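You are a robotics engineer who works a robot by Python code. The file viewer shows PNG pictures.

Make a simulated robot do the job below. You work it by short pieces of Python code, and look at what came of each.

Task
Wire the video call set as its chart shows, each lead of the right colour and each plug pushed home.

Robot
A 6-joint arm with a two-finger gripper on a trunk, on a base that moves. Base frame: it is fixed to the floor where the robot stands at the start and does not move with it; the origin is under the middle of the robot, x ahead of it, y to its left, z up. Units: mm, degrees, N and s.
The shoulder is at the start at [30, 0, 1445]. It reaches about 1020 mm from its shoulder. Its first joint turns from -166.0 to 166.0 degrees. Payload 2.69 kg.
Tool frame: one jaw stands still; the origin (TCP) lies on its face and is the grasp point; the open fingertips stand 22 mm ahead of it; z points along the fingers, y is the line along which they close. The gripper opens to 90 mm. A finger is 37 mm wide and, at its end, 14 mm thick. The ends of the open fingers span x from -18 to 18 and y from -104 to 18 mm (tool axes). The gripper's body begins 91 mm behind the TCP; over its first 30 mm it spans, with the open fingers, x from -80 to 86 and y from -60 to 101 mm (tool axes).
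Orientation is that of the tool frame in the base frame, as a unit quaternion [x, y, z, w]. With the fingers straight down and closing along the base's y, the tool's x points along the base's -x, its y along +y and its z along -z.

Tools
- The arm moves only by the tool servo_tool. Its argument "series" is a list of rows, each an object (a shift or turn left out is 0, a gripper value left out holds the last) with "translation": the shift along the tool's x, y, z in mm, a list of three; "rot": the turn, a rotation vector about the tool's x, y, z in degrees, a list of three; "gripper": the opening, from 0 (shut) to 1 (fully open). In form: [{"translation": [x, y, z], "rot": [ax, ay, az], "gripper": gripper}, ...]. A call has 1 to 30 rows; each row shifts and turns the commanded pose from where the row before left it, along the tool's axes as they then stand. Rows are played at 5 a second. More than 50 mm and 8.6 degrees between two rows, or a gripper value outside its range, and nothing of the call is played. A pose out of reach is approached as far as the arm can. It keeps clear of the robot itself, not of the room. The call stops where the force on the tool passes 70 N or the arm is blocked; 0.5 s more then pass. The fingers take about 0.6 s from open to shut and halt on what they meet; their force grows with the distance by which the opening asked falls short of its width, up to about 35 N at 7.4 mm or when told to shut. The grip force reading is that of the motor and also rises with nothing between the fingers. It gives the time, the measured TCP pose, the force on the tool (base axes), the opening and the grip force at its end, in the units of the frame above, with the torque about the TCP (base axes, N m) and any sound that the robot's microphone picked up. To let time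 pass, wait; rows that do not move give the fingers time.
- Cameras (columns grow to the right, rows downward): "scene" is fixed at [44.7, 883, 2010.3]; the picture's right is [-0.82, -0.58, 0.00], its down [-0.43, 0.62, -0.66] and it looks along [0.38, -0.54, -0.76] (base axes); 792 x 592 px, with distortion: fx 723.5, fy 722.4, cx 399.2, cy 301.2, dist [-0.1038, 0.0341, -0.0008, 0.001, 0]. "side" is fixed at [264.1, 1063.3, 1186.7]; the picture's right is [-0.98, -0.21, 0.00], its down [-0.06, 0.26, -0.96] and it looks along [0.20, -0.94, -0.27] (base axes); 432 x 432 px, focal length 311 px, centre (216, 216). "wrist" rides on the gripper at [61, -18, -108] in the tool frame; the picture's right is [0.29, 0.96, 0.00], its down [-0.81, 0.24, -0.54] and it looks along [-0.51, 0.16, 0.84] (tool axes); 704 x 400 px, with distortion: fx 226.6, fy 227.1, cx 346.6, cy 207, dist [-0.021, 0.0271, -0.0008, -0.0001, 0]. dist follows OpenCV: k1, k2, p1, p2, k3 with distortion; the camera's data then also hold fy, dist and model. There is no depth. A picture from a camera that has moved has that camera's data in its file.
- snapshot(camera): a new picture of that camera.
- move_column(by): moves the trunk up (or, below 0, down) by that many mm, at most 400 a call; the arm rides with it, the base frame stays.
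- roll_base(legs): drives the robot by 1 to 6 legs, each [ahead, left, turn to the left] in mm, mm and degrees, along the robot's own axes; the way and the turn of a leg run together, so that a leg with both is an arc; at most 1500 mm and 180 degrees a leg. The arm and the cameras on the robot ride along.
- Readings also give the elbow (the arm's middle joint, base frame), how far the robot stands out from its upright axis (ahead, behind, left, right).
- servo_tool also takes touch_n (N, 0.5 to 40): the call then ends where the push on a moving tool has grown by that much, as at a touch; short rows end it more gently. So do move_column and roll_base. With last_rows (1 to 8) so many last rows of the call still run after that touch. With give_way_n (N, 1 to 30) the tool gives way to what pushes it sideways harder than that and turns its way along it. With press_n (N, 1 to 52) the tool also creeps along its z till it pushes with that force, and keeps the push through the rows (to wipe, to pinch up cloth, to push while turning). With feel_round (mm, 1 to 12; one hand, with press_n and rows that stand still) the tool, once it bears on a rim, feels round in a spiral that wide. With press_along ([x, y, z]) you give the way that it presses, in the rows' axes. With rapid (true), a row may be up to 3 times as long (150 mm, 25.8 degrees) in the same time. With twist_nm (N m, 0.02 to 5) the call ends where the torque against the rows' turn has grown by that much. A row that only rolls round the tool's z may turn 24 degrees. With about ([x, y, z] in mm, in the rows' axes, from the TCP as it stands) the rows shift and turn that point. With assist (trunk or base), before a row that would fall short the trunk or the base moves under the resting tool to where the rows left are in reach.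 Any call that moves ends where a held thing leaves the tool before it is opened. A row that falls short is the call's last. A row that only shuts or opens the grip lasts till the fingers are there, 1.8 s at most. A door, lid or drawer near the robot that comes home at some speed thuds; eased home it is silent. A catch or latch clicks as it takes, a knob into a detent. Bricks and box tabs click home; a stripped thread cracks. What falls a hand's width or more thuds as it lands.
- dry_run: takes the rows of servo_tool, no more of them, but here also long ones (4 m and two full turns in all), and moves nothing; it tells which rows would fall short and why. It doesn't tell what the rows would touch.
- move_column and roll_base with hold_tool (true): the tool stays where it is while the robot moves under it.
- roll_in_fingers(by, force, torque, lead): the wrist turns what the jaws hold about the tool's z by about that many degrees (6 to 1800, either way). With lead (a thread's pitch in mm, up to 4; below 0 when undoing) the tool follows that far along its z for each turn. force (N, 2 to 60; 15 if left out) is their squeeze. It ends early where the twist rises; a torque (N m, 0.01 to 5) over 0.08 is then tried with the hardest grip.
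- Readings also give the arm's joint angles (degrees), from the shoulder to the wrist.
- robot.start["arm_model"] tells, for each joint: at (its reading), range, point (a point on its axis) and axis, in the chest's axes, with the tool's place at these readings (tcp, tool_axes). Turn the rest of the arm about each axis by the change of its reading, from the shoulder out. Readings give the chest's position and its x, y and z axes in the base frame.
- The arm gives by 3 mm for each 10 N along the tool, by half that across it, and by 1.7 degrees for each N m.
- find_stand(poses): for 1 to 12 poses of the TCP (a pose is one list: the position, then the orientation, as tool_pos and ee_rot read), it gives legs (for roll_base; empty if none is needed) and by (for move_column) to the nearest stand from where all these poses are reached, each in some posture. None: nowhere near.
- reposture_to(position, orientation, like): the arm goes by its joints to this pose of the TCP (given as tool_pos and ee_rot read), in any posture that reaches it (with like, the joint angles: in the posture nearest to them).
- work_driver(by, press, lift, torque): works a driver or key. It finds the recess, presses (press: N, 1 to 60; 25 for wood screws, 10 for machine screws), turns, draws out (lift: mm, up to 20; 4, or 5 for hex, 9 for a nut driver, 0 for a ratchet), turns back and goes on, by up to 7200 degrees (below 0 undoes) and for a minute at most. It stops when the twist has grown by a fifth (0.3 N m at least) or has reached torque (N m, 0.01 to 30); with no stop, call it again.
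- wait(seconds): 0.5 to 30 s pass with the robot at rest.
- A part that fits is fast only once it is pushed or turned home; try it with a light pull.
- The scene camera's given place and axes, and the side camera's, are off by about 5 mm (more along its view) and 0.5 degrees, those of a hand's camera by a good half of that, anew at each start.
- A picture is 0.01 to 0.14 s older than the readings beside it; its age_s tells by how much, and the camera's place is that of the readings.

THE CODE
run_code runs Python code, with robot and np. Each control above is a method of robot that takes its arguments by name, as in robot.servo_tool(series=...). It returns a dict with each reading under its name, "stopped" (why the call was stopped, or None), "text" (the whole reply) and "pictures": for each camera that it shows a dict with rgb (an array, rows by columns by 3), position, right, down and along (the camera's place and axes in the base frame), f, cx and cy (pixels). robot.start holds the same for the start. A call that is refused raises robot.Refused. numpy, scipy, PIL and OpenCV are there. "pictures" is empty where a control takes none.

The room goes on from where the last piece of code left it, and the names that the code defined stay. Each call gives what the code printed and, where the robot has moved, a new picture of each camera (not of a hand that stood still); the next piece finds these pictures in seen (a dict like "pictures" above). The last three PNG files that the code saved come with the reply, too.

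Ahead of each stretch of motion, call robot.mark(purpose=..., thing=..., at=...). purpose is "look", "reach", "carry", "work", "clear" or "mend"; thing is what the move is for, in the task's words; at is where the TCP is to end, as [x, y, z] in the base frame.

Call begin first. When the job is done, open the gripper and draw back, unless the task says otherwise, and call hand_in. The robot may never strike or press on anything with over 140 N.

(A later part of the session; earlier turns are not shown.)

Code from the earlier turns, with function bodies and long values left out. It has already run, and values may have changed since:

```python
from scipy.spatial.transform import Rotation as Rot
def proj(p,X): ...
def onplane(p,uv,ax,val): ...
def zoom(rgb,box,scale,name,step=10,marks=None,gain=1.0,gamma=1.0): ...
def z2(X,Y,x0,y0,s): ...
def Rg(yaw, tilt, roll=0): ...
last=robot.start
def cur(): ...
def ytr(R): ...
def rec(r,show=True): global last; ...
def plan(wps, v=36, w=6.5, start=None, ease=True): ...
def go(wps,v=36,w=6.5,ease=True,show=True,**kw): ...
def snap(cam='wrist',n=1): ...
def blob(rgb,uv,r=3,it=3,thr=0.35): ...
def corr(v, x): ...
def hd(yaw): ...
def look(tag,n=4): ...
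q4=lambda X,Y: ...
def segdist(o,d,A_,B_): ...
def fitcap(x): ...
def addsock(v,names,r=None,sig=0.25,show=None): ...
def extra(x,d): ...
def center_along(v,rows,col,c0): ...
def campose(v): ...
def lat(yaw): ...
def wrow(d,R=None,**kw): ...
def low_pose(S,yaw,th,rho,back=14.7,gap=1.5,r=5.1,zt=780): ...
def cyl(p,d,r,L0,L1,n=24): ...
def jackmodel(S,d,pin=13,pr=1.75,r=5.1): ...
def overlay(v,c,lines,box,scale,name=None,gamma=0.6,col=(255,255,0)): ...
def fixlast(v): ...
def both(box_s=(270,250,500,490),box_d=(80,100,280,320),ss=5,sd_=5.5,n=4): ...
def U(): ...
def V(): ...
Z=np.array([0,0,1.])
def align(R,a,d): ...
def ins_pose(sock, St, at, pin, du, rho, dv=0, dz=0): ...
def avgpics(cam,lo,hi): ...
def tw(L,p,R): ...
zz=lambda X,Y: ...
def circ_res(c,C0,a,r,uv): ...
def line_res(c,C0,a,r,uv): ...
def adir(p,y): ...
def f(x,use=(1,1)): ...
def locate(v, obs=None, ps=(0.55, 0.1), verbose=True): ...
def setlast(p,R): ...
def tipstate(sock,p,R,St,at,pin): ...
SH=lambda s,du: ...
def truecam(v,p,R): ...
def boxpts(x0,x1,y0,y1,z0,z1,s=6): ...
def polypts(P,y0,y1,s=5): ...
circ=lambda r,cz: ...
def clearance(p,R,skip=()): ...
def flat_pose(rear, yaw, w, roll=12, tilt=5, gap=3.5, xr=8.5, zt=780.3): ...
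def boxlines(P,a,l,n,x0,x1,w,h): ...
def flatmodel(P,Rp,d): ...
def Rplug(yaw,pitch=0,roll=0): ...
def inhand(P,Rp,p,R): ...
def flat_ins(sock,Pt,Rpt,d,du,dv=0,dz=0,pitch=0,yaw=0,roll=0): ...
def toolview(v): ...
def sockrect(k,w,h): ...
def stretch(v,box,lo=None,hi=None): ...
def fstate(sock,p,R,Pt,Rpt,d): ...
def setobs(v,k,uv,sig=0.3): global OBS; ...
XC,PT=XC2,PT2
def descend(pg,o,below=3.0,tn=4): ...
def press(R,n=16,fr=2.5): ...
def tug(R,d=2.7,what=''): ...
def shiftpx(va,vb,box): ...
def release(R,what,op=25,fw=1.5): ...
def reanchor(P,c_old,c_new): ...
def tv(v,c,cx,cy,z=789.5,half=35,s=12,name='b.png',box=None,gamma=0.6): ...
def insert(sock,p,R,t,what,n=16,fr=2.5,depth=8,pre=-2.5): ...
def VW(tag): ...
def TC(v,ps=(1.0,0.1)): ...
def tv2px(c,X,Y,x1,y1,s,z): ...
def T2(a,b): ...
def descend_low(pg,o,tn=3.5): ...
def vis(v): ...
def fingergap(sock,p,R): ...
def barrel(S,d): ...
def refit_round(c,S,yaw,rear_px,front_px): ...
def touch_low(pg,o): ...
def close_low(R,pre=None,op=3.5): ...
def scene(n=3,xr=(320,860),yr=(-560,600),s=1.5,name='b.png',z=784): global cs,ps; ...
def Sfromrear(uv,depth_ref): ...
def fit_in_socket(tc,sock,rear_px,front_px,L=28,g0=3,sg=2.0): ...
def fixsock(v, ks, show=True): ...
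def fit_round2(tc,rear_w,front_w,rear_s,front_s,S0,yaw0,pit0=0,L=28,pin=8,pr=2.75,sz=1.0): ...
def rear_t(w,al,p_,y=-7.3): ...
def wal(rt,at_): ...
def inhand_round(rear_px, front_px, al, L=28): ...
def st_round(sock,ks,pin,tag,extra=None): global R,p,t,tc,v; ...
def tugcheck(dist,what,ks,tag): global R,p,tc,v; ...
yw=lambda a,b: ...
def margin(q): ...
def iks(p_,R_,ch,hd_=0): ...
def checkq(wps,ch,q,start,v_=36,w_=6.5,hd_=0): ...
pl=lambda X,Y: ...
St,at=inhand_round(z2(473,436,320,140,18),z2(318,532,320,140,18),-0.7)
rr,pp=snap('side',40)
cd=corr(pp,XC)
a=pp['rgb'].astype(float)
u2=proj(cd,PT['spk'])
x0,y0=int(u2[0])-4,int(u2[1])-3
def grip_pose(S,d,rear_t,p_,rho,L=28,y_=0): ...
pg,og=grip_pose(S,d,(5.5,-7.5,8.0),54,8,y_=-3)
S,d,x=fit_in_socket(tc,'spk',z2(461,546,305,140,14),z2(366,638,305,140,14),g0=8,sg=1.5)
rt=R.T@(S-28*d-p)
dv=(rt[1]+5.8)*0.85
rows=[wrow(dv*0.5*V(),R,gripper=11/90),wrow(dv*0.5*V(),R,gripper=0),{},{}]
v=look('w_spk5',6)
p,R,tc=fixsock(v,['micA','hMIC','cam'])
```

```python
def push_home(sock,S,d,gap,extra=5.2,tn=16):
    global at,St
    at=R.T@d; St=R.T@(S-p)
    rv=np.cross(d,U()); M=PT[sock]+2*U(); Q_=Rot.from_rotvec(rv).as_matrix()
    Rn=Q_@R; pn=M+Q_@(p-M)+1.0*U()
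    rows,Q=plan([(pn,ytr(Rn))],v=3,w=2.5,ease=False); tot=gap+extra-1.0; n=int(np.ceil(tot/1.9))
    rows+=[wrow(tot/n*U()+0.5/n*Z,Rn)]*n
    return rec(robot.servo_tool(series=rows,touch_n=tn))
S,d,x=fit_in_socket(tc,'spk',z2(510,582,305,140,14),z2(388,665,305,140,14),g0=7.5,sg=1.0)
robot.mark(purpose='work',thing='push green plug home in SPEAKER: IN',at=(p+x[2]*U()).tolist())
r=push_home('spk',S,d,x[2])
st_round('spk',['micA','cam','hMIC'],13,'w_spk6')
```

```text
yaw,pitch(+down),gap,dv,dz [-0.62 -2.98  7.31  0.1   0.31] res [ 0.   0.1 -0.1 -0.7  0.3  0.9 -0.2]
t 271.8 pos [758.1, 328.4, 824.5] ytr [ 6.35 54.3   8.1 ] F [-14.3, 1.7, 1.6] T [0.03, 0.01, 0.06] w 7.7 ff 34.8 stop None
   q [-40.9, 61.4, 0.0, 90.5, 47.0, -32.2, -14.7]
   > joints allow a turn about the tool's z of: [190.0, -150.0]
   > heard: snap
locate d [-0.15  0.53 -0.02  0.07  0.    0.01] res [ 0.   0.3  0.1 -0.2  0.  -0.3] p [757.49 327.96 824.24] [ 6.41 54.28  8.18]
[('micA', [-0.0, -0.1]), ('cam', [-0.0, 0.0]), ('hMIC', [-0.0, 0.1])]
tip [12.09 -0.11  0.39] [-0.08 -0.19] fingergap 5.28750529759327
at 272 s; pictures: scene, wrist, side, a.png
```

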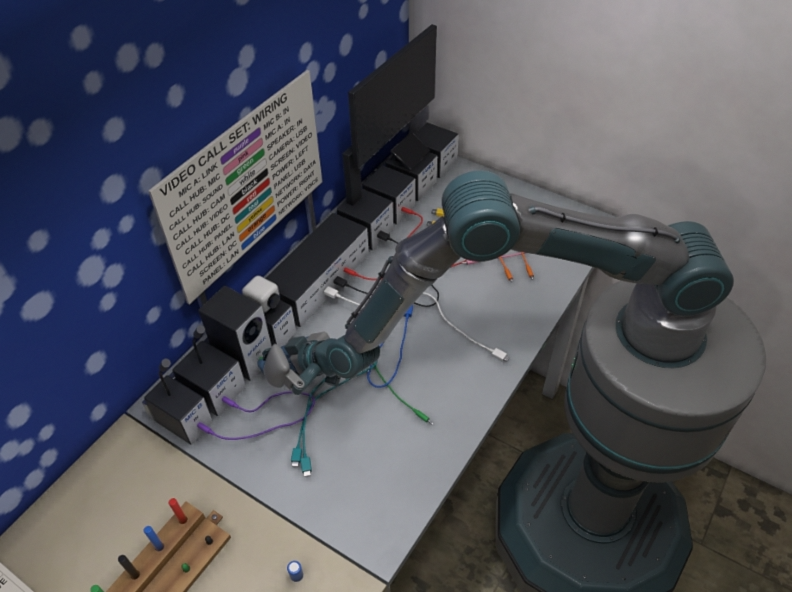

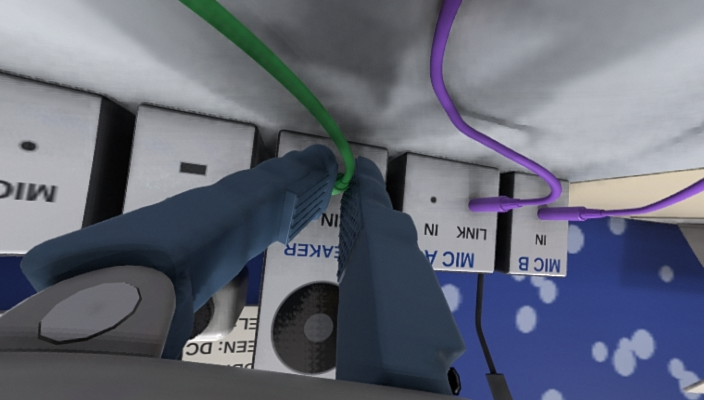

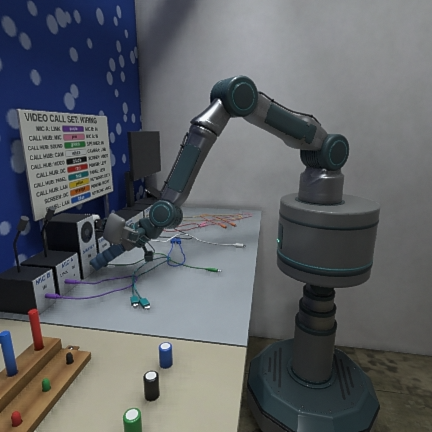

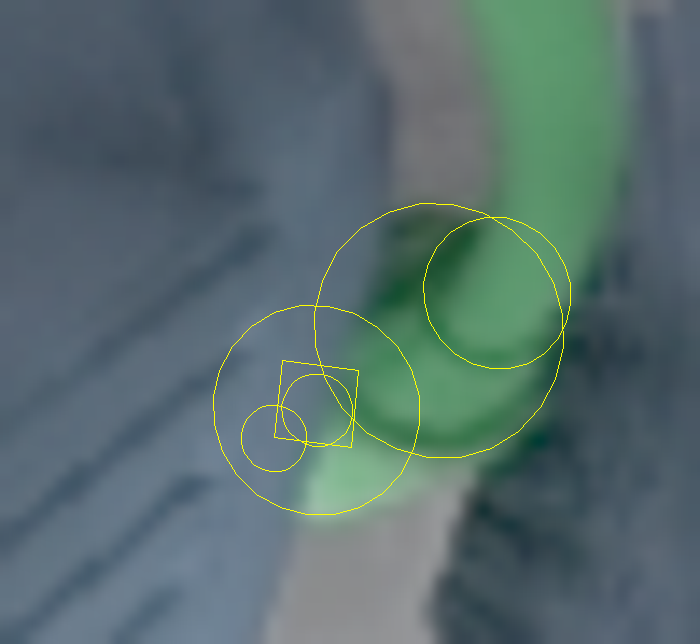

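```python
tugcheck(7.6,'green plug in SPEAKER: IN',['micA','cam','hMIC'],'w_spk7')
```

```text
t 272.9 pos [757.9, 327.9, 824.3] ytr [ 6.49 54.73  8.29] F [2.5, 3.4, -1.8] T [0.03, -0.05, 0.09] w 7.7 ff 35.3 stop None
   q [-41.1, 61.2, 0.0, 91.1, 46.5, -33.0, -13.9]
   > mean force: [1.69, 3.84, -0.08]
   > joints allow a turn about the tool's z of: [180.0, -150.0]
hand moved by -0.08 force [1.69, 3.84, -0.08]
at 273 s; pictures: scene, wrist, side
```

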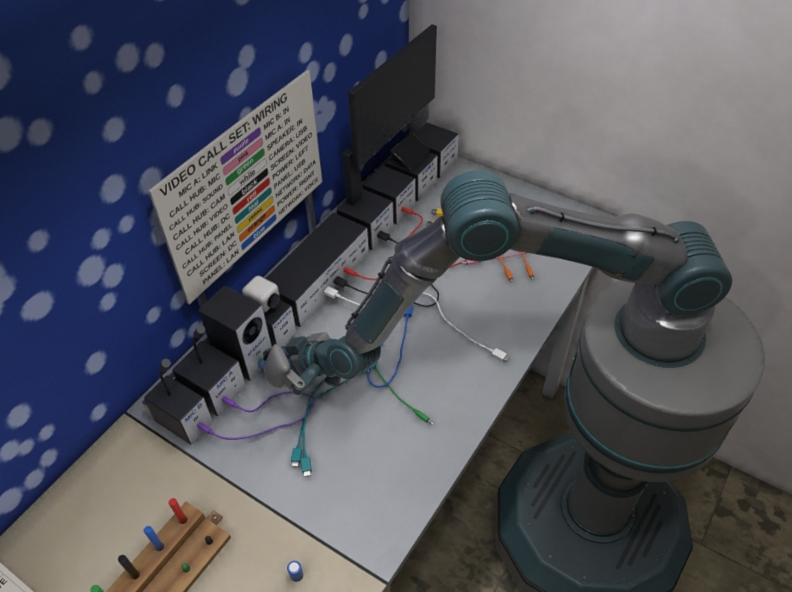

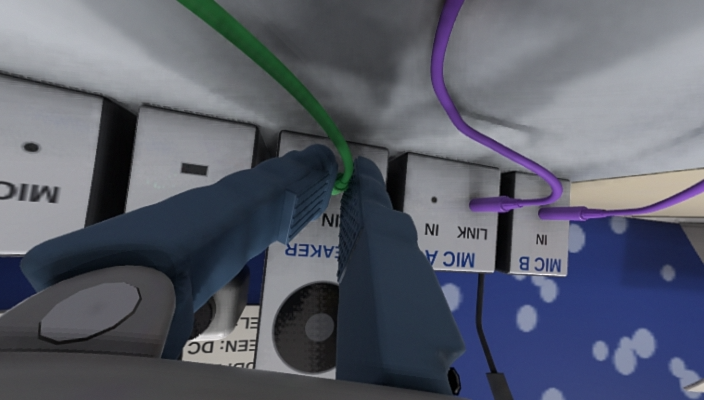

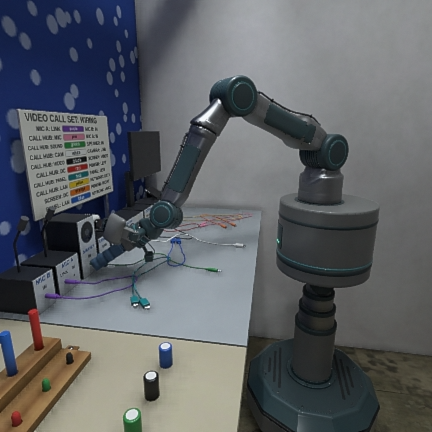

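```python
w=VW('w_G1a'); tw=TC(w)
rr,ps=snap('scene',12); ps['tag']='scene'; cs=corr(ps,XC)
def curve3d(c1,pts1,c2,pts2,zs=np.arange(781,805,0.25)):
    # for each point seen by c1, the height at which it falls on the polyline seen by c2
    out=[]; P2=np.array(pts2,float)
    for uv in pts1:
        best=None
        for z in zs:
            X=onplane(c1,np.array(uv),2,z); q=proj(c2,X); a=P2[:-1]; b=P2[1:]; t_=np.clip(((q-a)*(b-a)).sum(1)/((b-a)**2).sum(1),0,1)
            dd=np.linalg.norm(a+t_[:,None]*(b-a)-q,axis=1).min()
            if best is None or dd<best[0]: best=(dd,X)
        out.append(best[1]); print(np.round(best[1],1),round(best[0],2))
    return np.array(out)
Bw=[z2(*q,230,0,7) for q in ((1195,10),(1175,90),(1140,150),(1090,195),(1020,255),(940,315),(850,360),(770,425),(690,500),(610,575),(555,650),(545,710))]
zoom(ps['rgb'],(300,335,410,425),12,'a.png',gamma=0.8,marks=[proj(cs,onplane(tw,np.array(q),2,786)) for q in Bw])
```

```text
at 273 s; pictures: a.png
```

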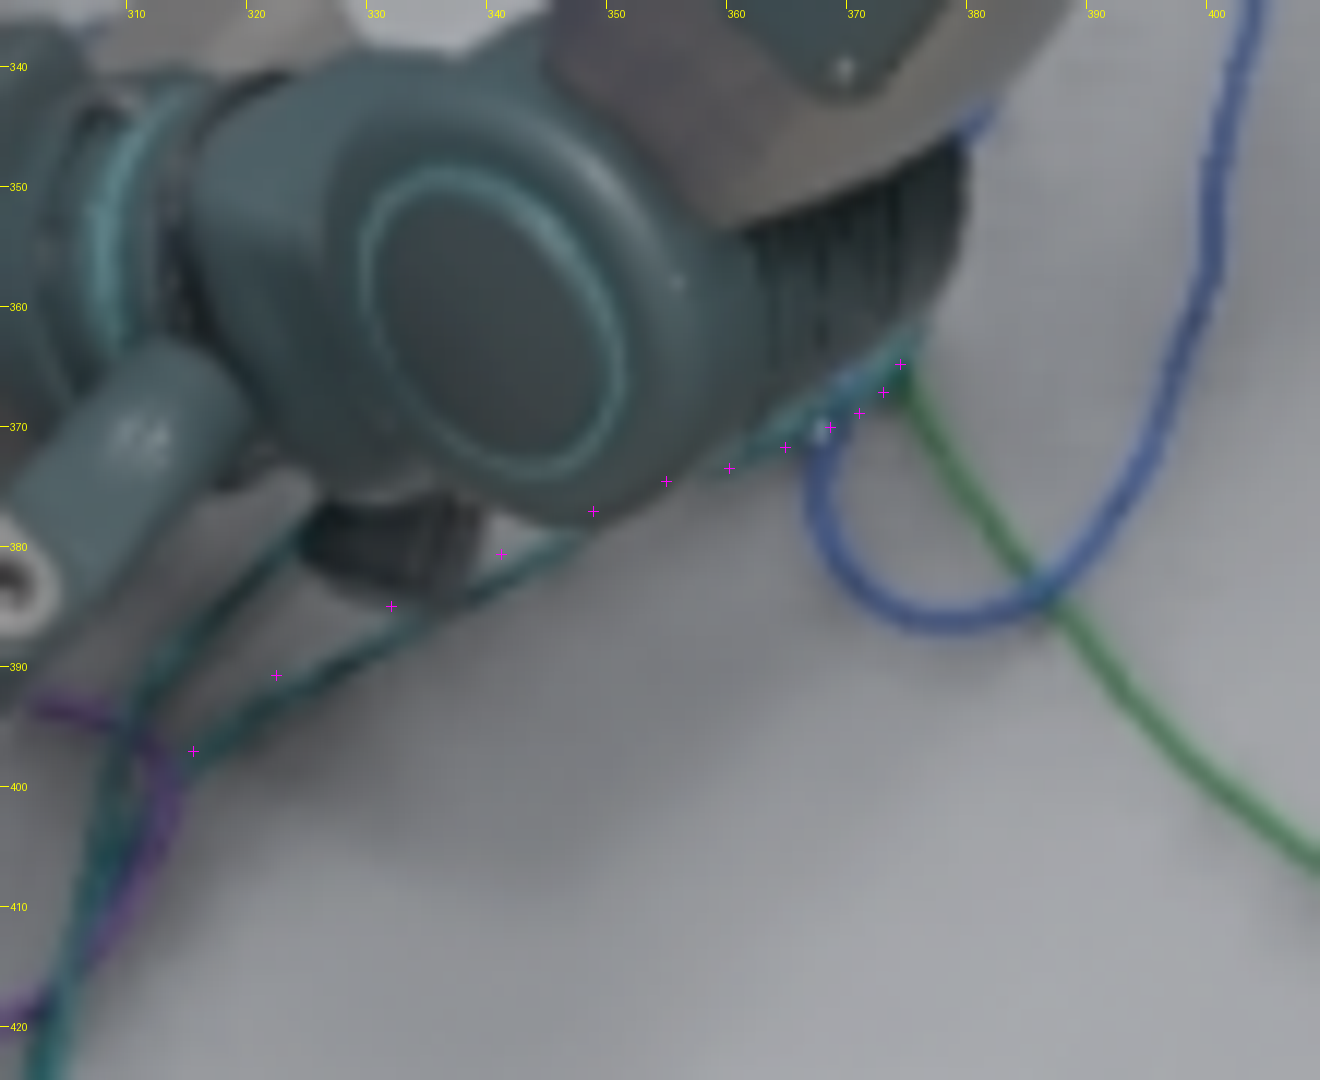

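```python
Bs=[z2(*q,300,335,12) for q in ((925,320),(905,355),(870,385),(820,413),(770,440),(710,472),(590,535),(430,625),(280,705),(195,775))]
Bc=curve3d(tw,Bw,cs,Bs)
for q in ((1075,20),(1085,110),(1105,220),(1130,300),(1200,365),(1300,400)): print('blue',onplane(tw,np.array(z2(*q,230,0,7)),2,784).round(1))
```

```text
[599.9 184.7 786.8] 0.03
[599.5 189.  788.8] 0.03
[600.2 194.4 789. ] 0.02
[602.5 199.9 788.8] 0.07
[606.  208.6 788. ] 0.03
[610.9 219.  787. ] 0.04
[617.6 231.4 784.2] 0.02
[624.  245.9 783. ] 0.04
[631.6 264.7 781.8] 0.06
[640.8 286.2 781. ] 0.16
[648.4 309.7 781. ] 0.44
[649.9 321.7 784.8] 1.25
blue [607.3 190.5 784. ]
blue [604.1 197.8 784. ]
blue [598.8 208.2 784. ]
blue [593.4 216.8 784. ]
blue [583.8 223.5 784. ]
blue [572.2 225.8 784. ]
at 273 s; pictures: none, as the robot has not moved
```

```python
Sb=np.array([611.5,220.5,787]); yaw=65; o=(yaw,48,8)
pg,Rl=low_pose(Sb,yaw,48,8,back=0,gap=3.2,r=2.2,zt=780.3); print(pg,clearance(pg,Rl))
release(R,'green plug in SPEAKER: IN',op=16,fw=1.0)
p,R=cur()
wps=[(p+[-6,2,24],(7,54,8)),([690,290,868],(28,52,8)),([625,228,848],(57,49,8),13),(pg+[0,0,17],o)]
q=checkq(wps,last['chest position'],np.array(last['joint angles']),cur(),36,7)
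robot.mark(purpose='reach',thing='teal lead, to draw it out of the purple loop',at=pg.tolist())
r=go(wps,v=36,w=7)
v=look('w_Tb1',6); tc=corr(v,XC); print(vis(v))
overlay(v,tc,[Bc],(250,40,470,200),7,'a.png',gamma=0.6)
scene(6)
```

```text
[608.22 217.65 808.49] [(np.float64(25.8), 'finger', 'table'), (np.float64(37.2), 'cam', 'table'), (np.float64(62.8), 'body', 'table')]
t 274.2 pos [758.4, 327.6, 824.5] ytr [ 6.16 54.45  8.2 ] F [-1.4, 1.2, -1.3] T [0.01, 0.01, 0.0] w 15.5 ff 0.0 stop None
   q [-41.1, 61.2, 0.0, 91.0, 47.0, -32.7, -14.4]
   > joints allow a turn about the tool's z of: [180.0, -150.0]
0 [756. 329. 840.   6.  54.   8.] [-41.  60.   0.  91.  49. -32. -17.] 0.0 (np.float64(43.0), 'finger', 'boxes')
1 [738. 324. 858.  11.  53.   8.] [-41.  56.   0.  97.  40. -30. -12.] 0.0 (np.float64(56.8), 'finger', 'boxes')
2 [720. 312. 864.  17.  53.   8.] [-39.  53.   0. 103.  26. -30.  -3.] 0.0 (np.float64(68.7), 'finger', 'boxes')
3 [703. 300. 867.  23.  52.   8.] [-37.  51.   0. 108.  12. -31.   4.] 0.0 (np.float64(78.7), 'finger', 'boxes')
4 [688. 288. 868.  29.  52.   8.] [-34.  49.   0. 112.  -1. -33.  11.] 0.0 (np.float64(83.0), 'finger', 'table')
5 [673. 275. 867.  35.  51.   8.] [-32.  48.   0. 115. -13. -35.  15.] 0.0 (np.float64(82.1), 'finger', 'table')
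6 [660. 261. 864.  41.  51.   8.] [-29.  47.   0. 117. -25. -36.  19.] 0.0 (np.float64(79.4), 'finger', 'table')
7 [647. 248. 859.  47.  50.   8.] [-26.  47.   0. 118. -35. -38.  21.] 0.0 (np.float64(75.1), 'finger', 'table')
8 [634. 235. 853.  53.  49.   8.] [-23.  48.   0. 119. -45. -40.  23.] 0.0 (np.float64(69.5), 'finger', 'table')
9 [621. 225. 845.  59.  49.   8.] [-21.  48.   0. 119. -55. -41.  24.] 0.0 (np.float64(61.8), 'finger', 'table')
10 [612. 220. 832.  63.  48.   8.] [-20.  50.   0. 118. -60. -42.  24.] 0.0 (np.float64(48.7), 'finger', 'table')
11 [608. 218. 825.  65.  48.   8.] [-19.  51.   0. 118. -63. -42.  24.] 0.0 (np.float64(42.8), 'finger', 'table')
t 277.2 pos [608.6, 214.4, 826.6] ytr [65.22 47.95  7.82] F [0.1, 0.1, 0.2] T [0.01, -0.04, -0.01] w 12.7 ff 0.1 stop None
   q [-18.7, 50.3, 0.0, 118.3, -62.9, -42.5, 23.8]
   > joints allow a turn about the tool's z of: [140.0, -190.0]
   rows 12 err [ 0.38 -3.25  1.11] [ 0.22 -0.05 -0.18]
{'micB': [298, 222], 'link': [278, 217], 'micA': [264, 214], 'spk': [224, 204], 'cam': [145, 185]}
at 277 s; pictures: scene, wrist, side, a.png, b.png
```

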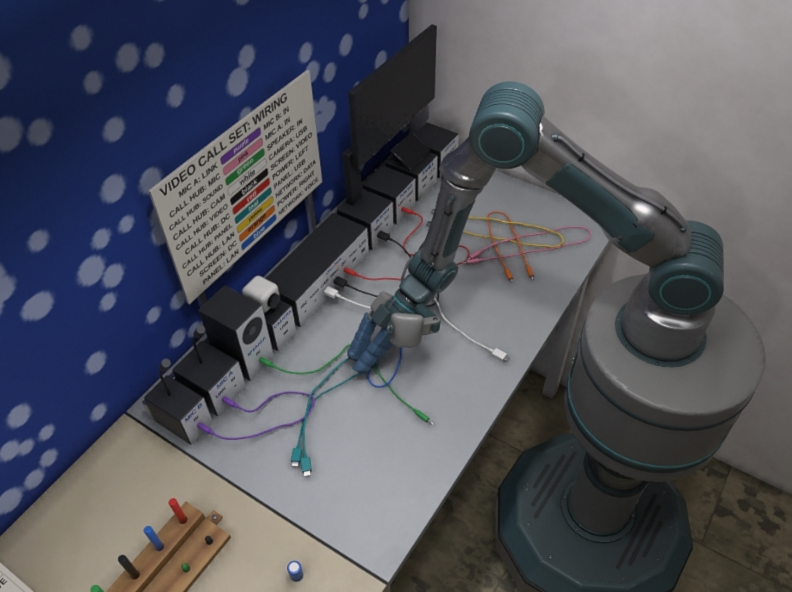

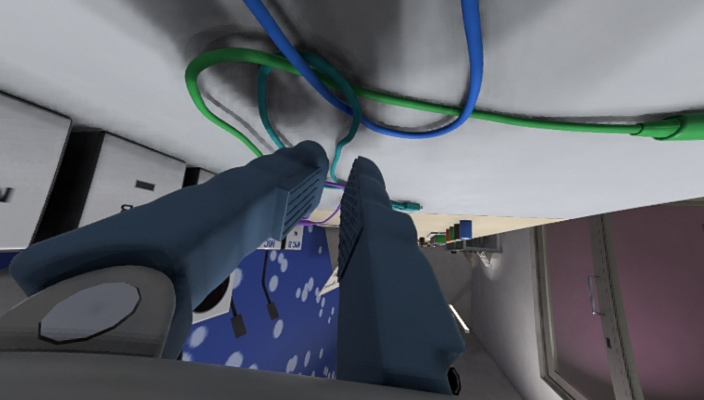

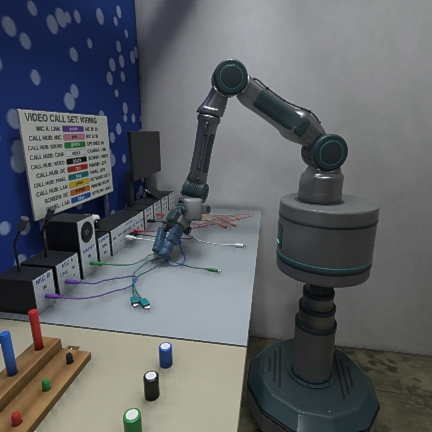

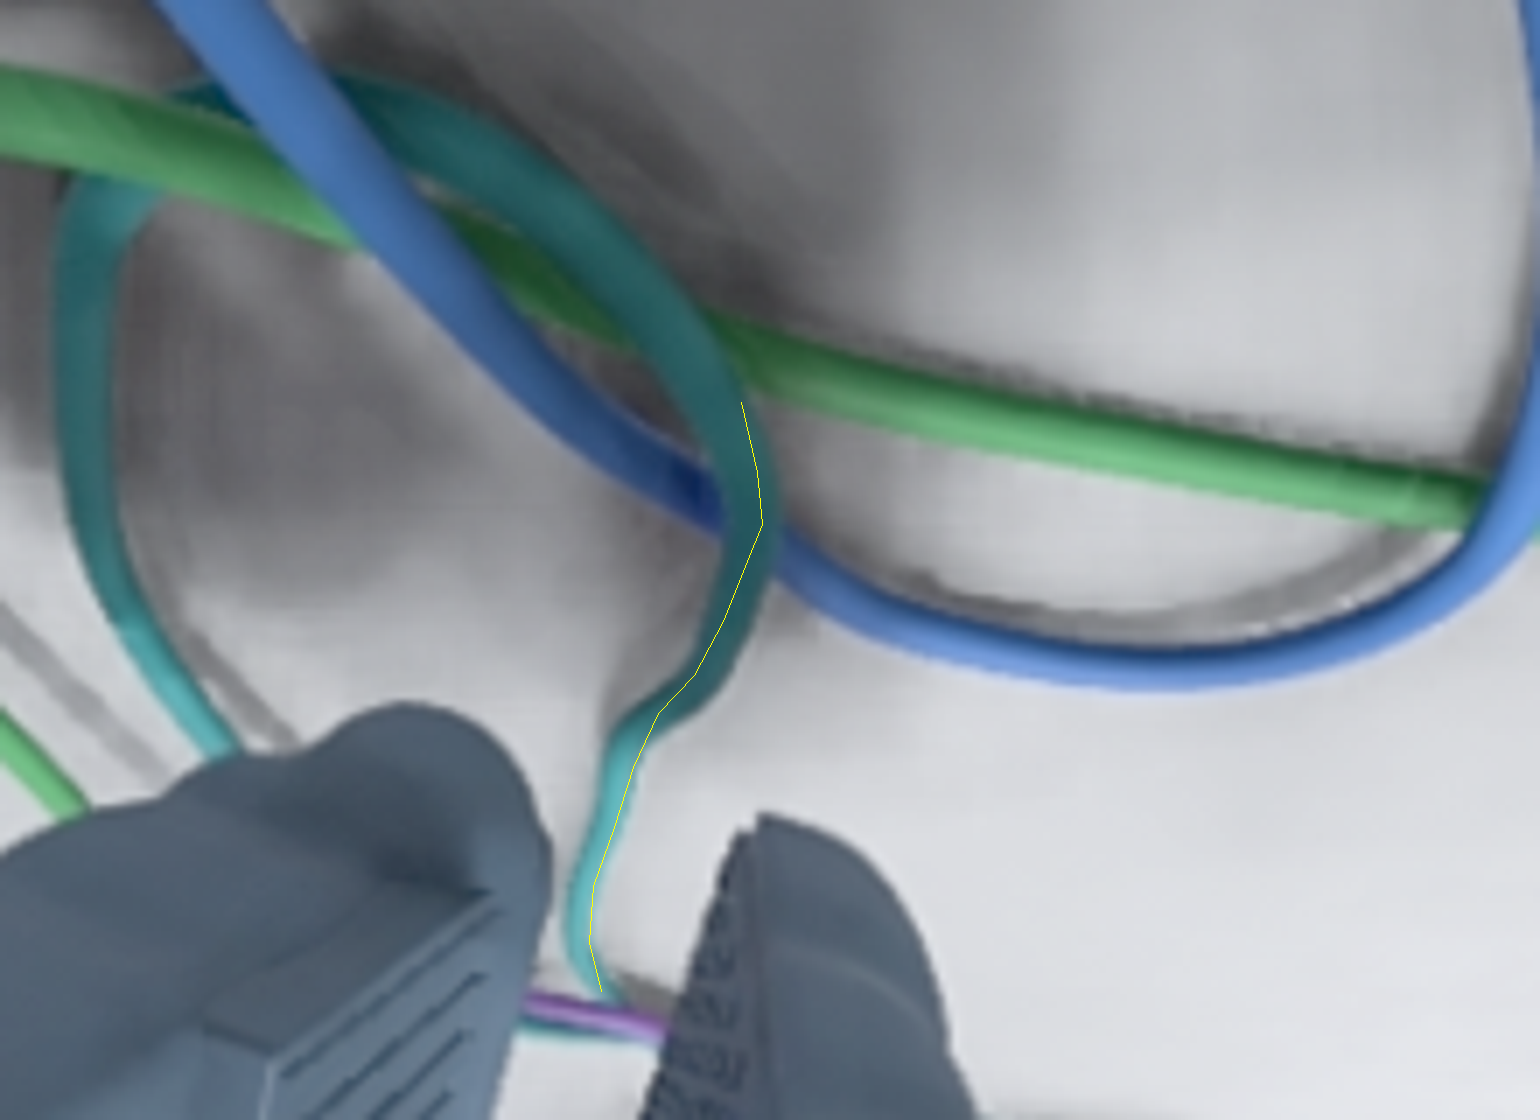

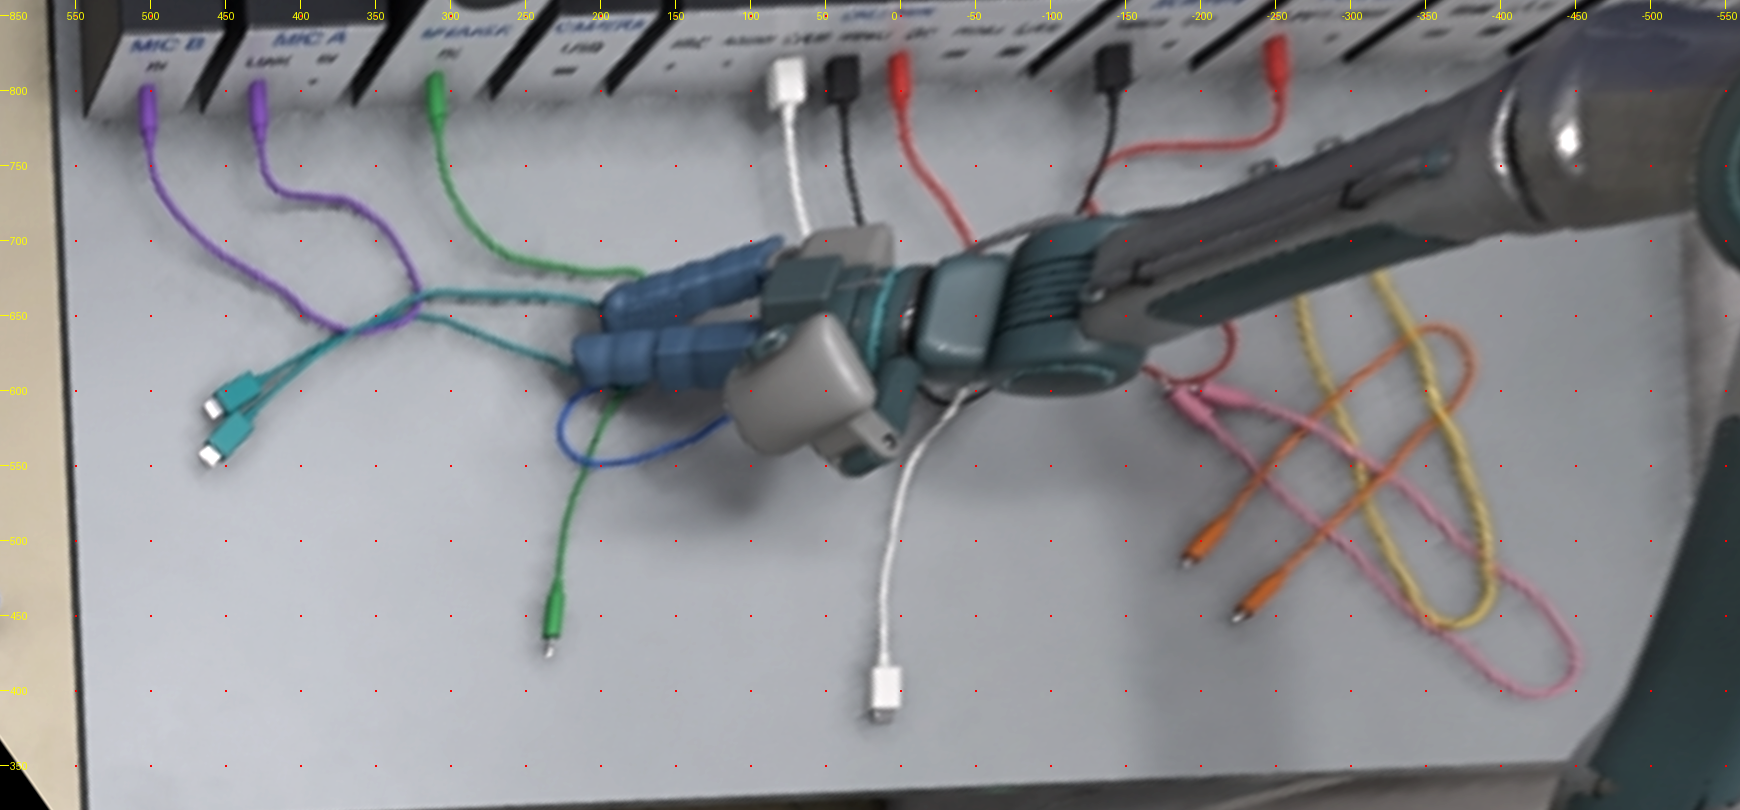

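```python
p0,R0=campose(v); setlast(0.5*(p0+cur()[0]),cur()[1])
r=touch_low(pg,o)
v=look('w_Tb2',4); tc=corr(v,XC)
overlay(v,tc,[Bc],(290,110,410,210),9,'a.png',gamma=0.6)
```

```text
t 279.9 pos [608.1, 219.9, 805.8] ytr [65.13 47.97  7.86] F [-0.7, 0.6, 1.7] T [0.02, 0.01, 0.01] w 12.7 ff 0.1 stop stopped in row 11: the force on the tool changed by as much as was asked; the commanded pose now lies on the row's line, as far along as the tool got
   q [-19.2, 53.3, 0.0, 116.7, -61.1, -43.1, 22.1]
   > joints allow a turn about the tool's z of: [150.0, -190.0]
   > stopped in row 11: the force on the tool changed by as much as was asked; the commanded pose now lies on the row's line, as far along as the tool got
at 280 s; pictures: scene, wrist, side, a.png
```

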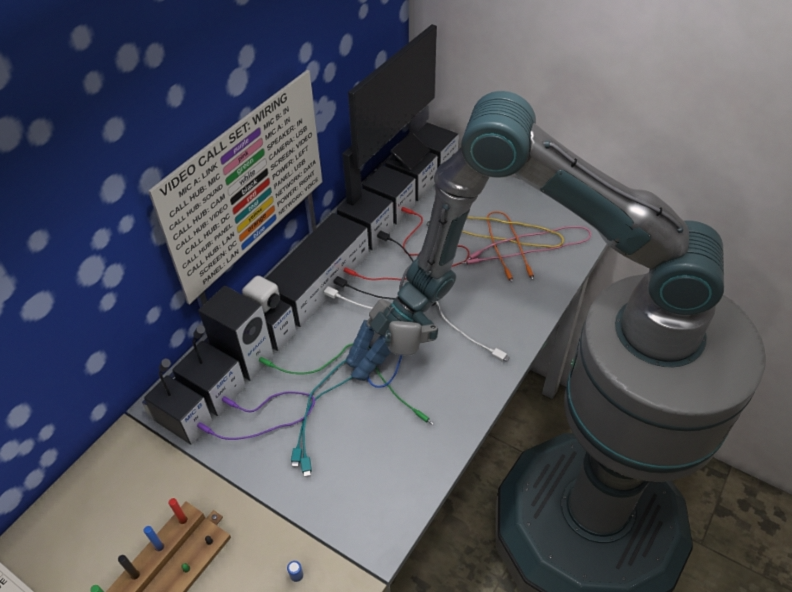

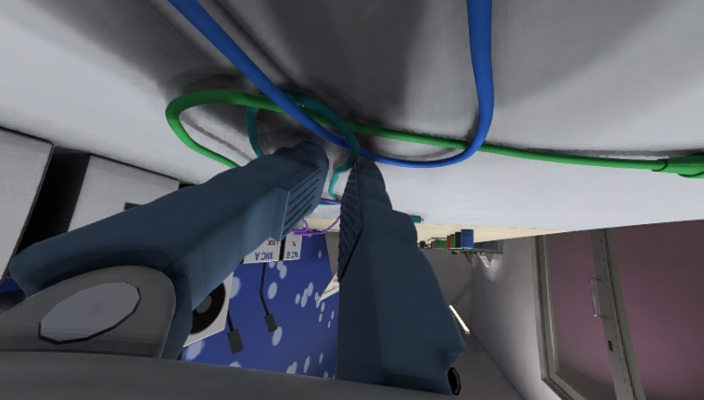

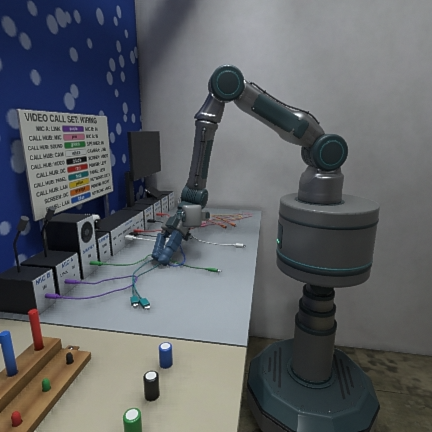

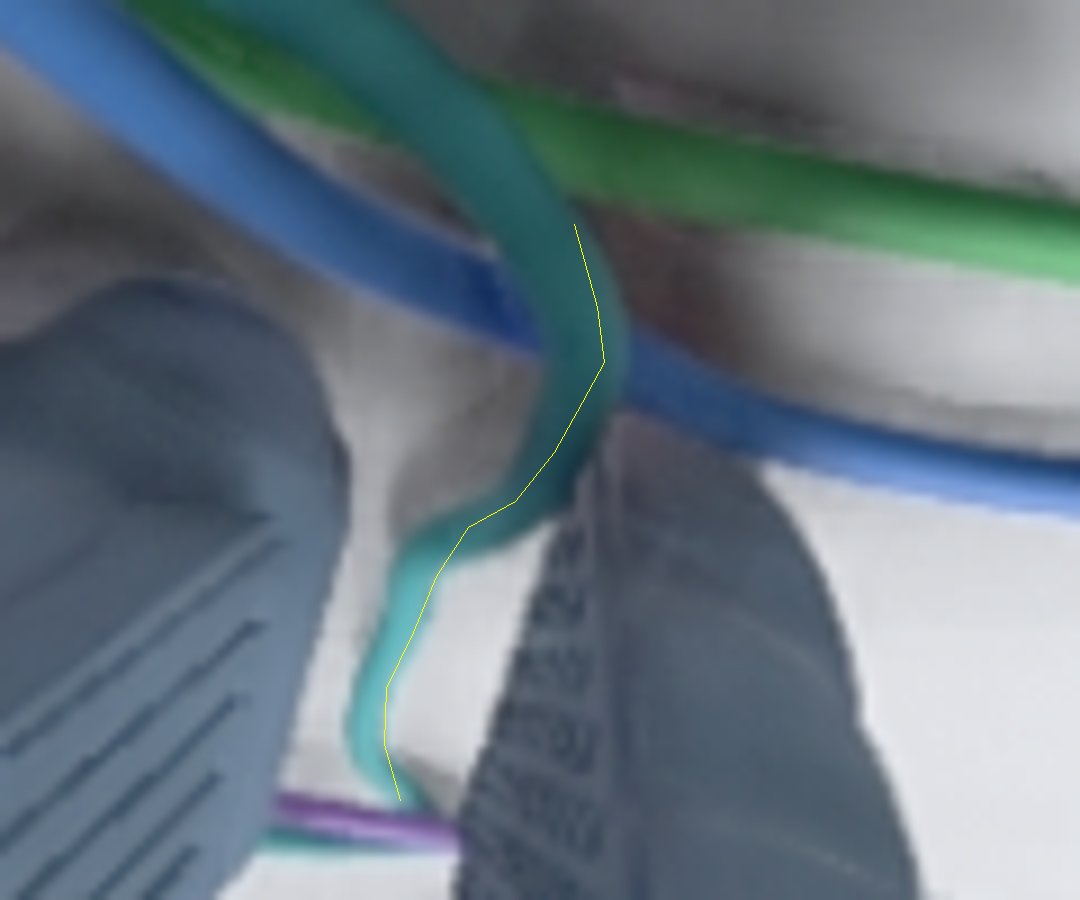

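```python
R=cur()[1]
r=rec(robot.servo_tool(series=[wrow(-1.5*hd(65)+[0,0,-1.6],R),{'gripper':0},{},{}]))
v=look('w_Tb3',4); tc=corr(v,XC)
overlay(v,tc,[],(290,110,410,210),9,'a.png',gamma=0.6)
```

```text
t 281.0 pos [608.7, 219.4, 805.5] ytr [64.83 48.44  7.84] F [0.2, 3.0, 3.8] T [0.14, -0.02, 0.01] w 0.1 ff 28.0 stop None
   q [-19.0, 53.4, 0.0, 117.0, -60.4, -43.7, 21.4]
   > mean force: [0.59, 4.18, 3.81]
   > joints allow a turn about the tool's z of: [150.0, -190.0]
at 281 s; pictures: scene, wrist, side, a.png
```

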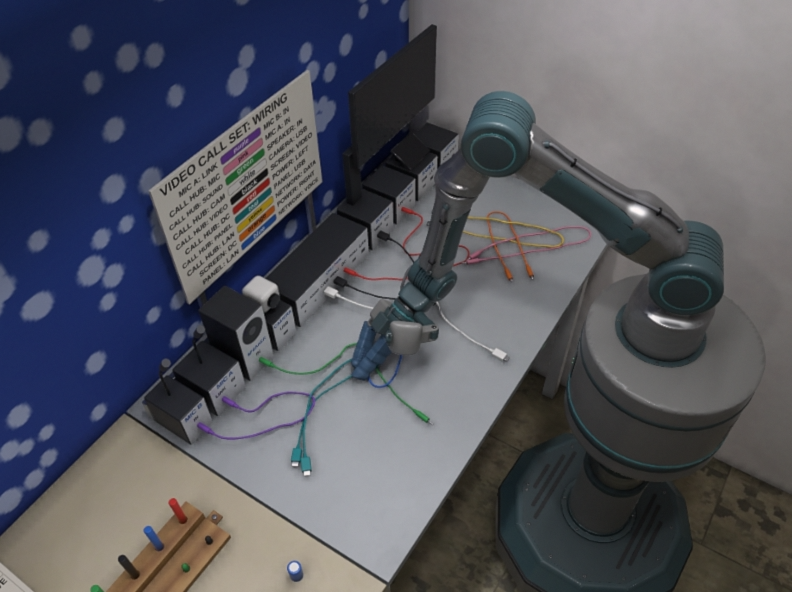

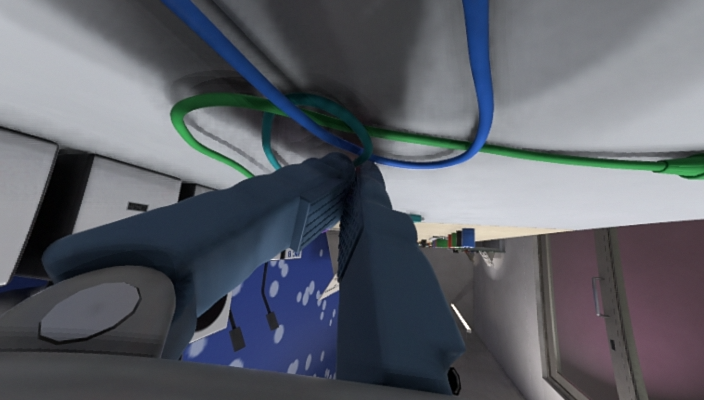

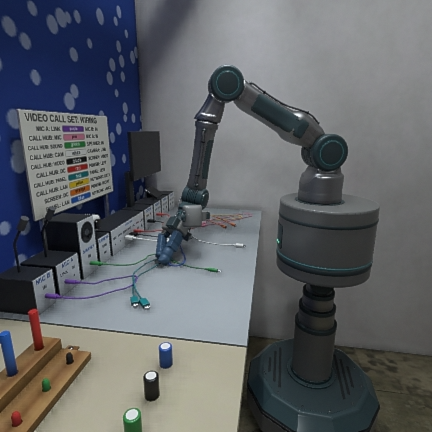

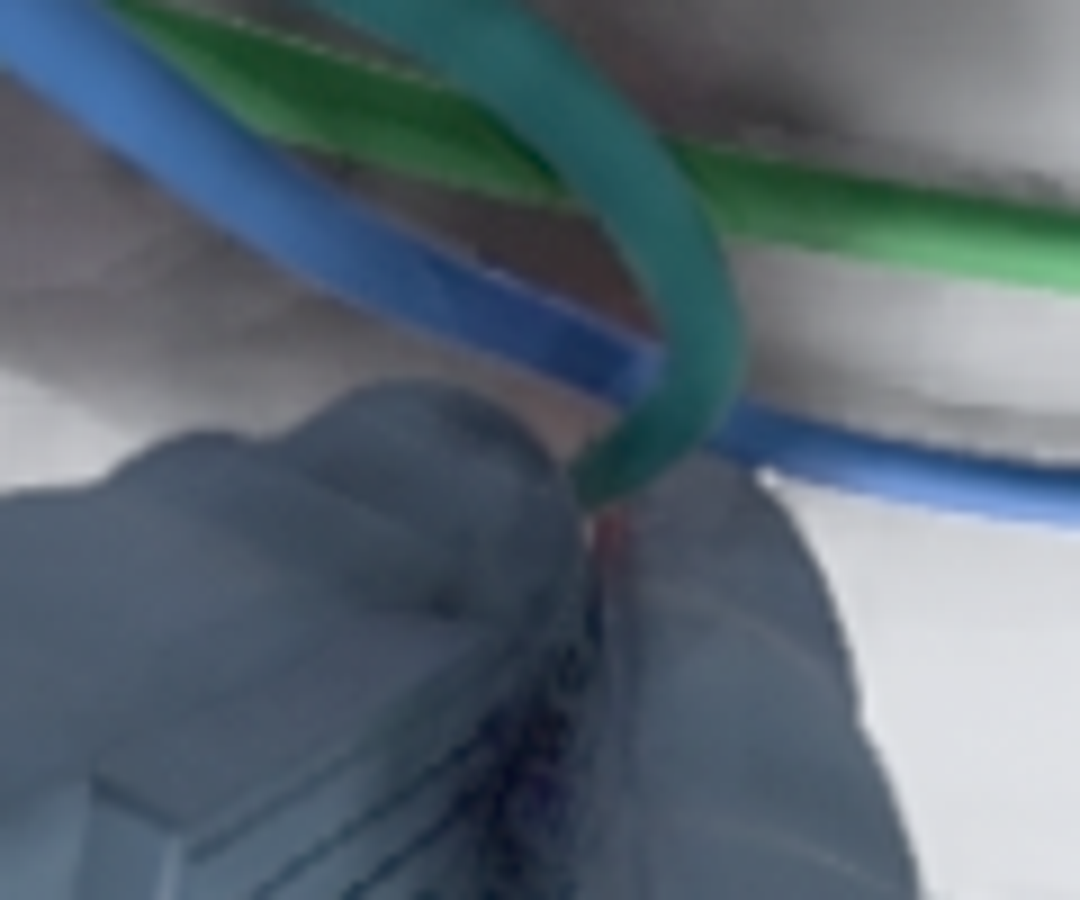

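```python
p,R=cur()
robot.mark(purpose='work',thing='draw the teal lead out of the purple loop',at=[440,80,835])
r=rec(robot.servo_tool(series=[wrow([0,0,4],R),wrow([-1,-2,7],R),wrow([-5,-8,6],R),wrow([-7,-10,2],R)]))
v=look('w_Tb4',4); tc=corr(v,XC)
overlay(v,tc,[],(250,60,450,220),6,'a.png',gamma=0.6)
```

```text
t 282.4 pos [594.1, 199.4, 823.3] ytr [64.67 48.06  7.83] F [0.2, 0.6, -0.3] T [0.0, 0.03, -0.01] w 0.1 ff 27.2 stop None
   q [-17.3, 49.9, 0.0, 121.5, -61.5, -44.1, 20.5]
   > joints allow a turn about the tool's z of: [150.0, -190.0]
at 282 s; pictures: scene, wrist, side, a.png
```

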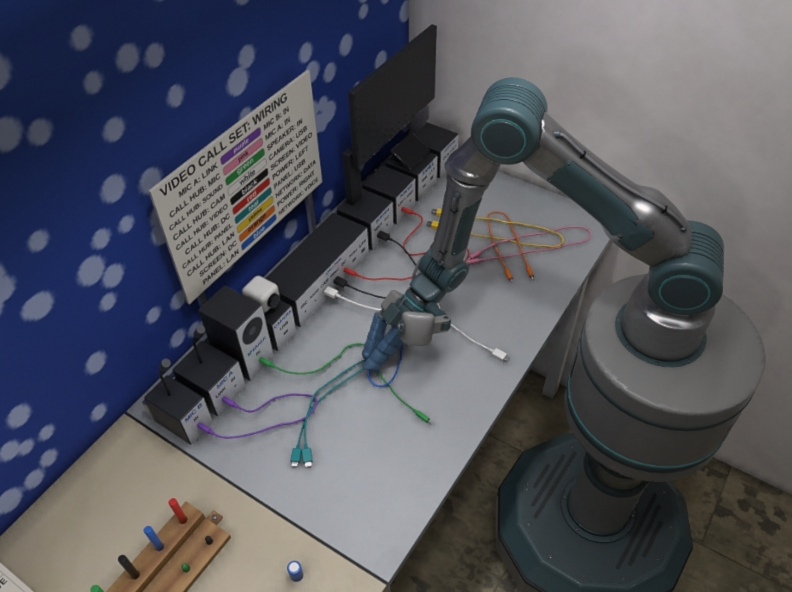

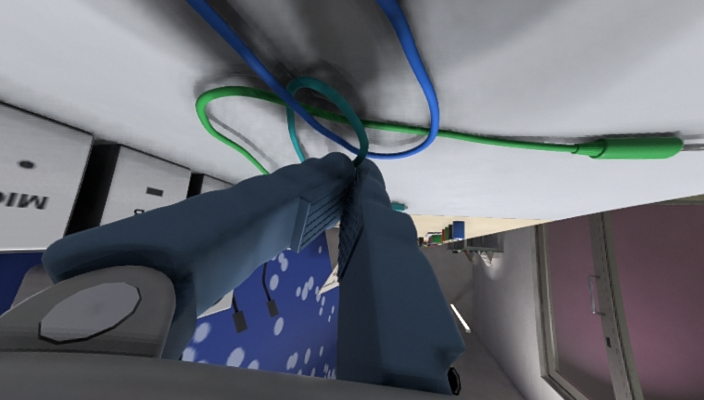

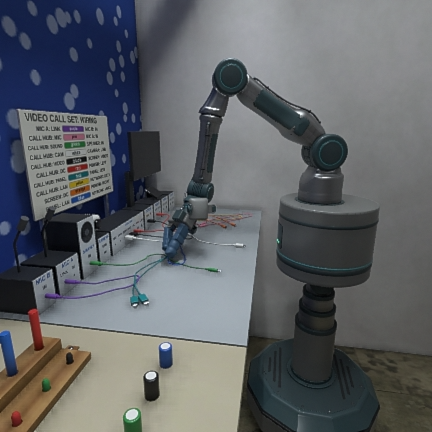

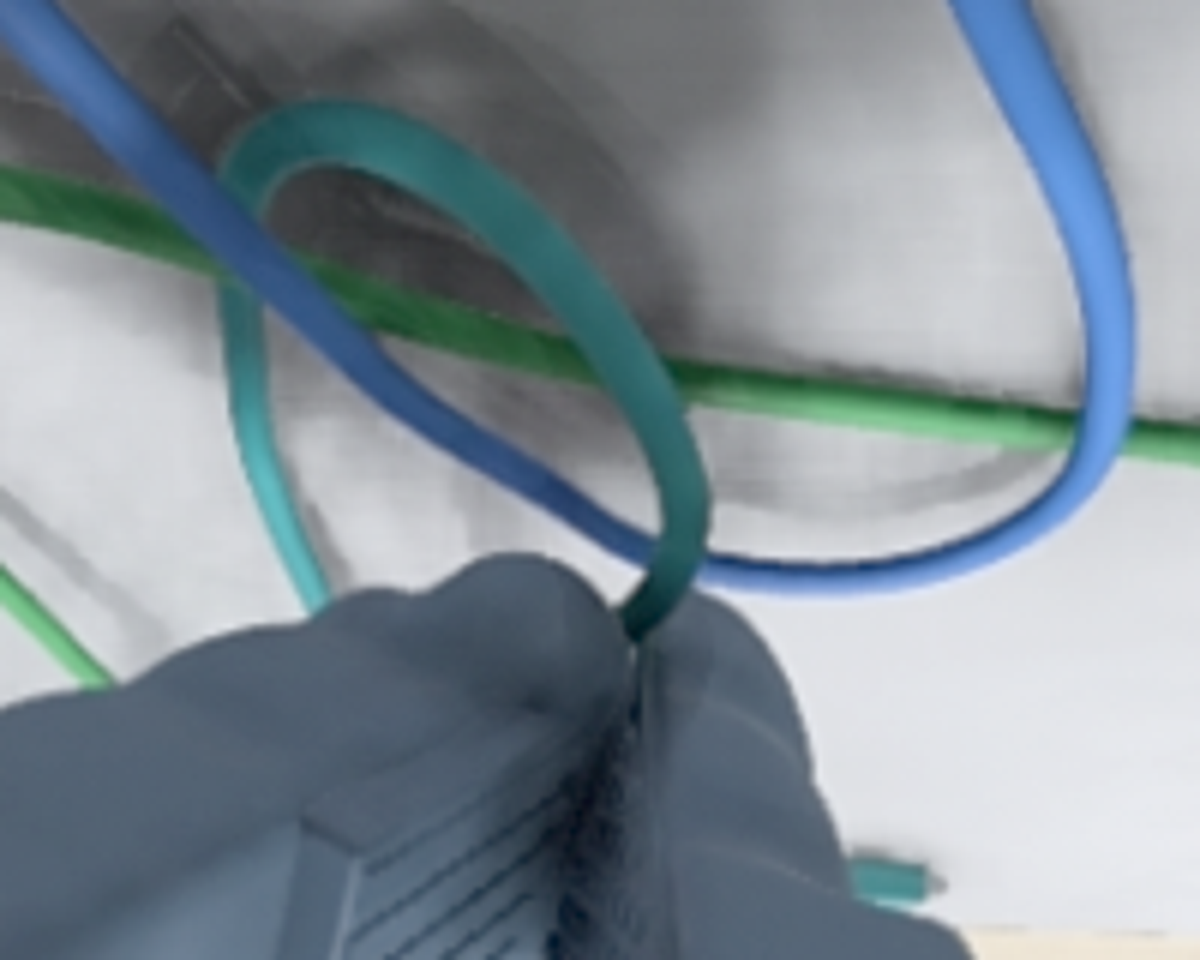

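```python
wps=[([520,112,828],(62,38,8))]
q=checkq(wps,last['chest position'],np.array(last['joint angles']),cur(),36,7)
r=go(wps,v=8,w=2,ease=False,touch_n=4)
scene(6); zoom(ps['rgb'],(260,290,470,480),5,'a.png',gamma=0.8)
```

```text
0 [586. 190. 824.  64.  47.   8.] [-17.  50.   0. 123. -61. -43.  20.] 0.0 (np.float64(42.0), 'finger', 'table')
1 [570. 171. 825.  64.  45.   8.] [-16.  48.   0. 126. -61. -42.  19.] 0.0 (np.float64(44.3), 'finger', 'table')
2 [553. 151. 826.  63.  43.   8.] [-15.  46.   0. 129. -62. -41.  18.] 0.0 (np.float64(46.6), 'finger', 'table')
3 [537. 132. 827.  63.  40.   8.] [-13.  45.   0. 132. -62. -39.  16.] 0.0 (np.float64(48.9), 'finger', 'table')
4 [525. 118. 828.  62.  39.   8.] [-12.  43.   0. 135. -62. -38.  16.] 0.0 (np.float64(50.5), 'finger', 'table')
5 [520. 112. 828.  62.  38.   8.] [-12.  43.   0. 135. -62. -38.  15.] 0.0 (np.float64(51.2), 'finger', 'table')
t 288.0 pos [520.3, 111.1, 826.7] ytr [62.45 38.23  8.04] F [0.5, -0.1, -0.7] T [-0.01, 0.03, 0.04] w 0.1 ff 27.3 stop None
   q [-10.8, 42.8, 0.0, 135.3, -63.7, -38.1, 15.4]
   > joints allow a turn about the tool's z of: [150.0, -190.0]
   rows 15 err [ 0.3 -0.9 -1.3] [0.45 0.23 0.04]
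at 288 s; pictures: scene, wrist, side, b.png, a.png
```

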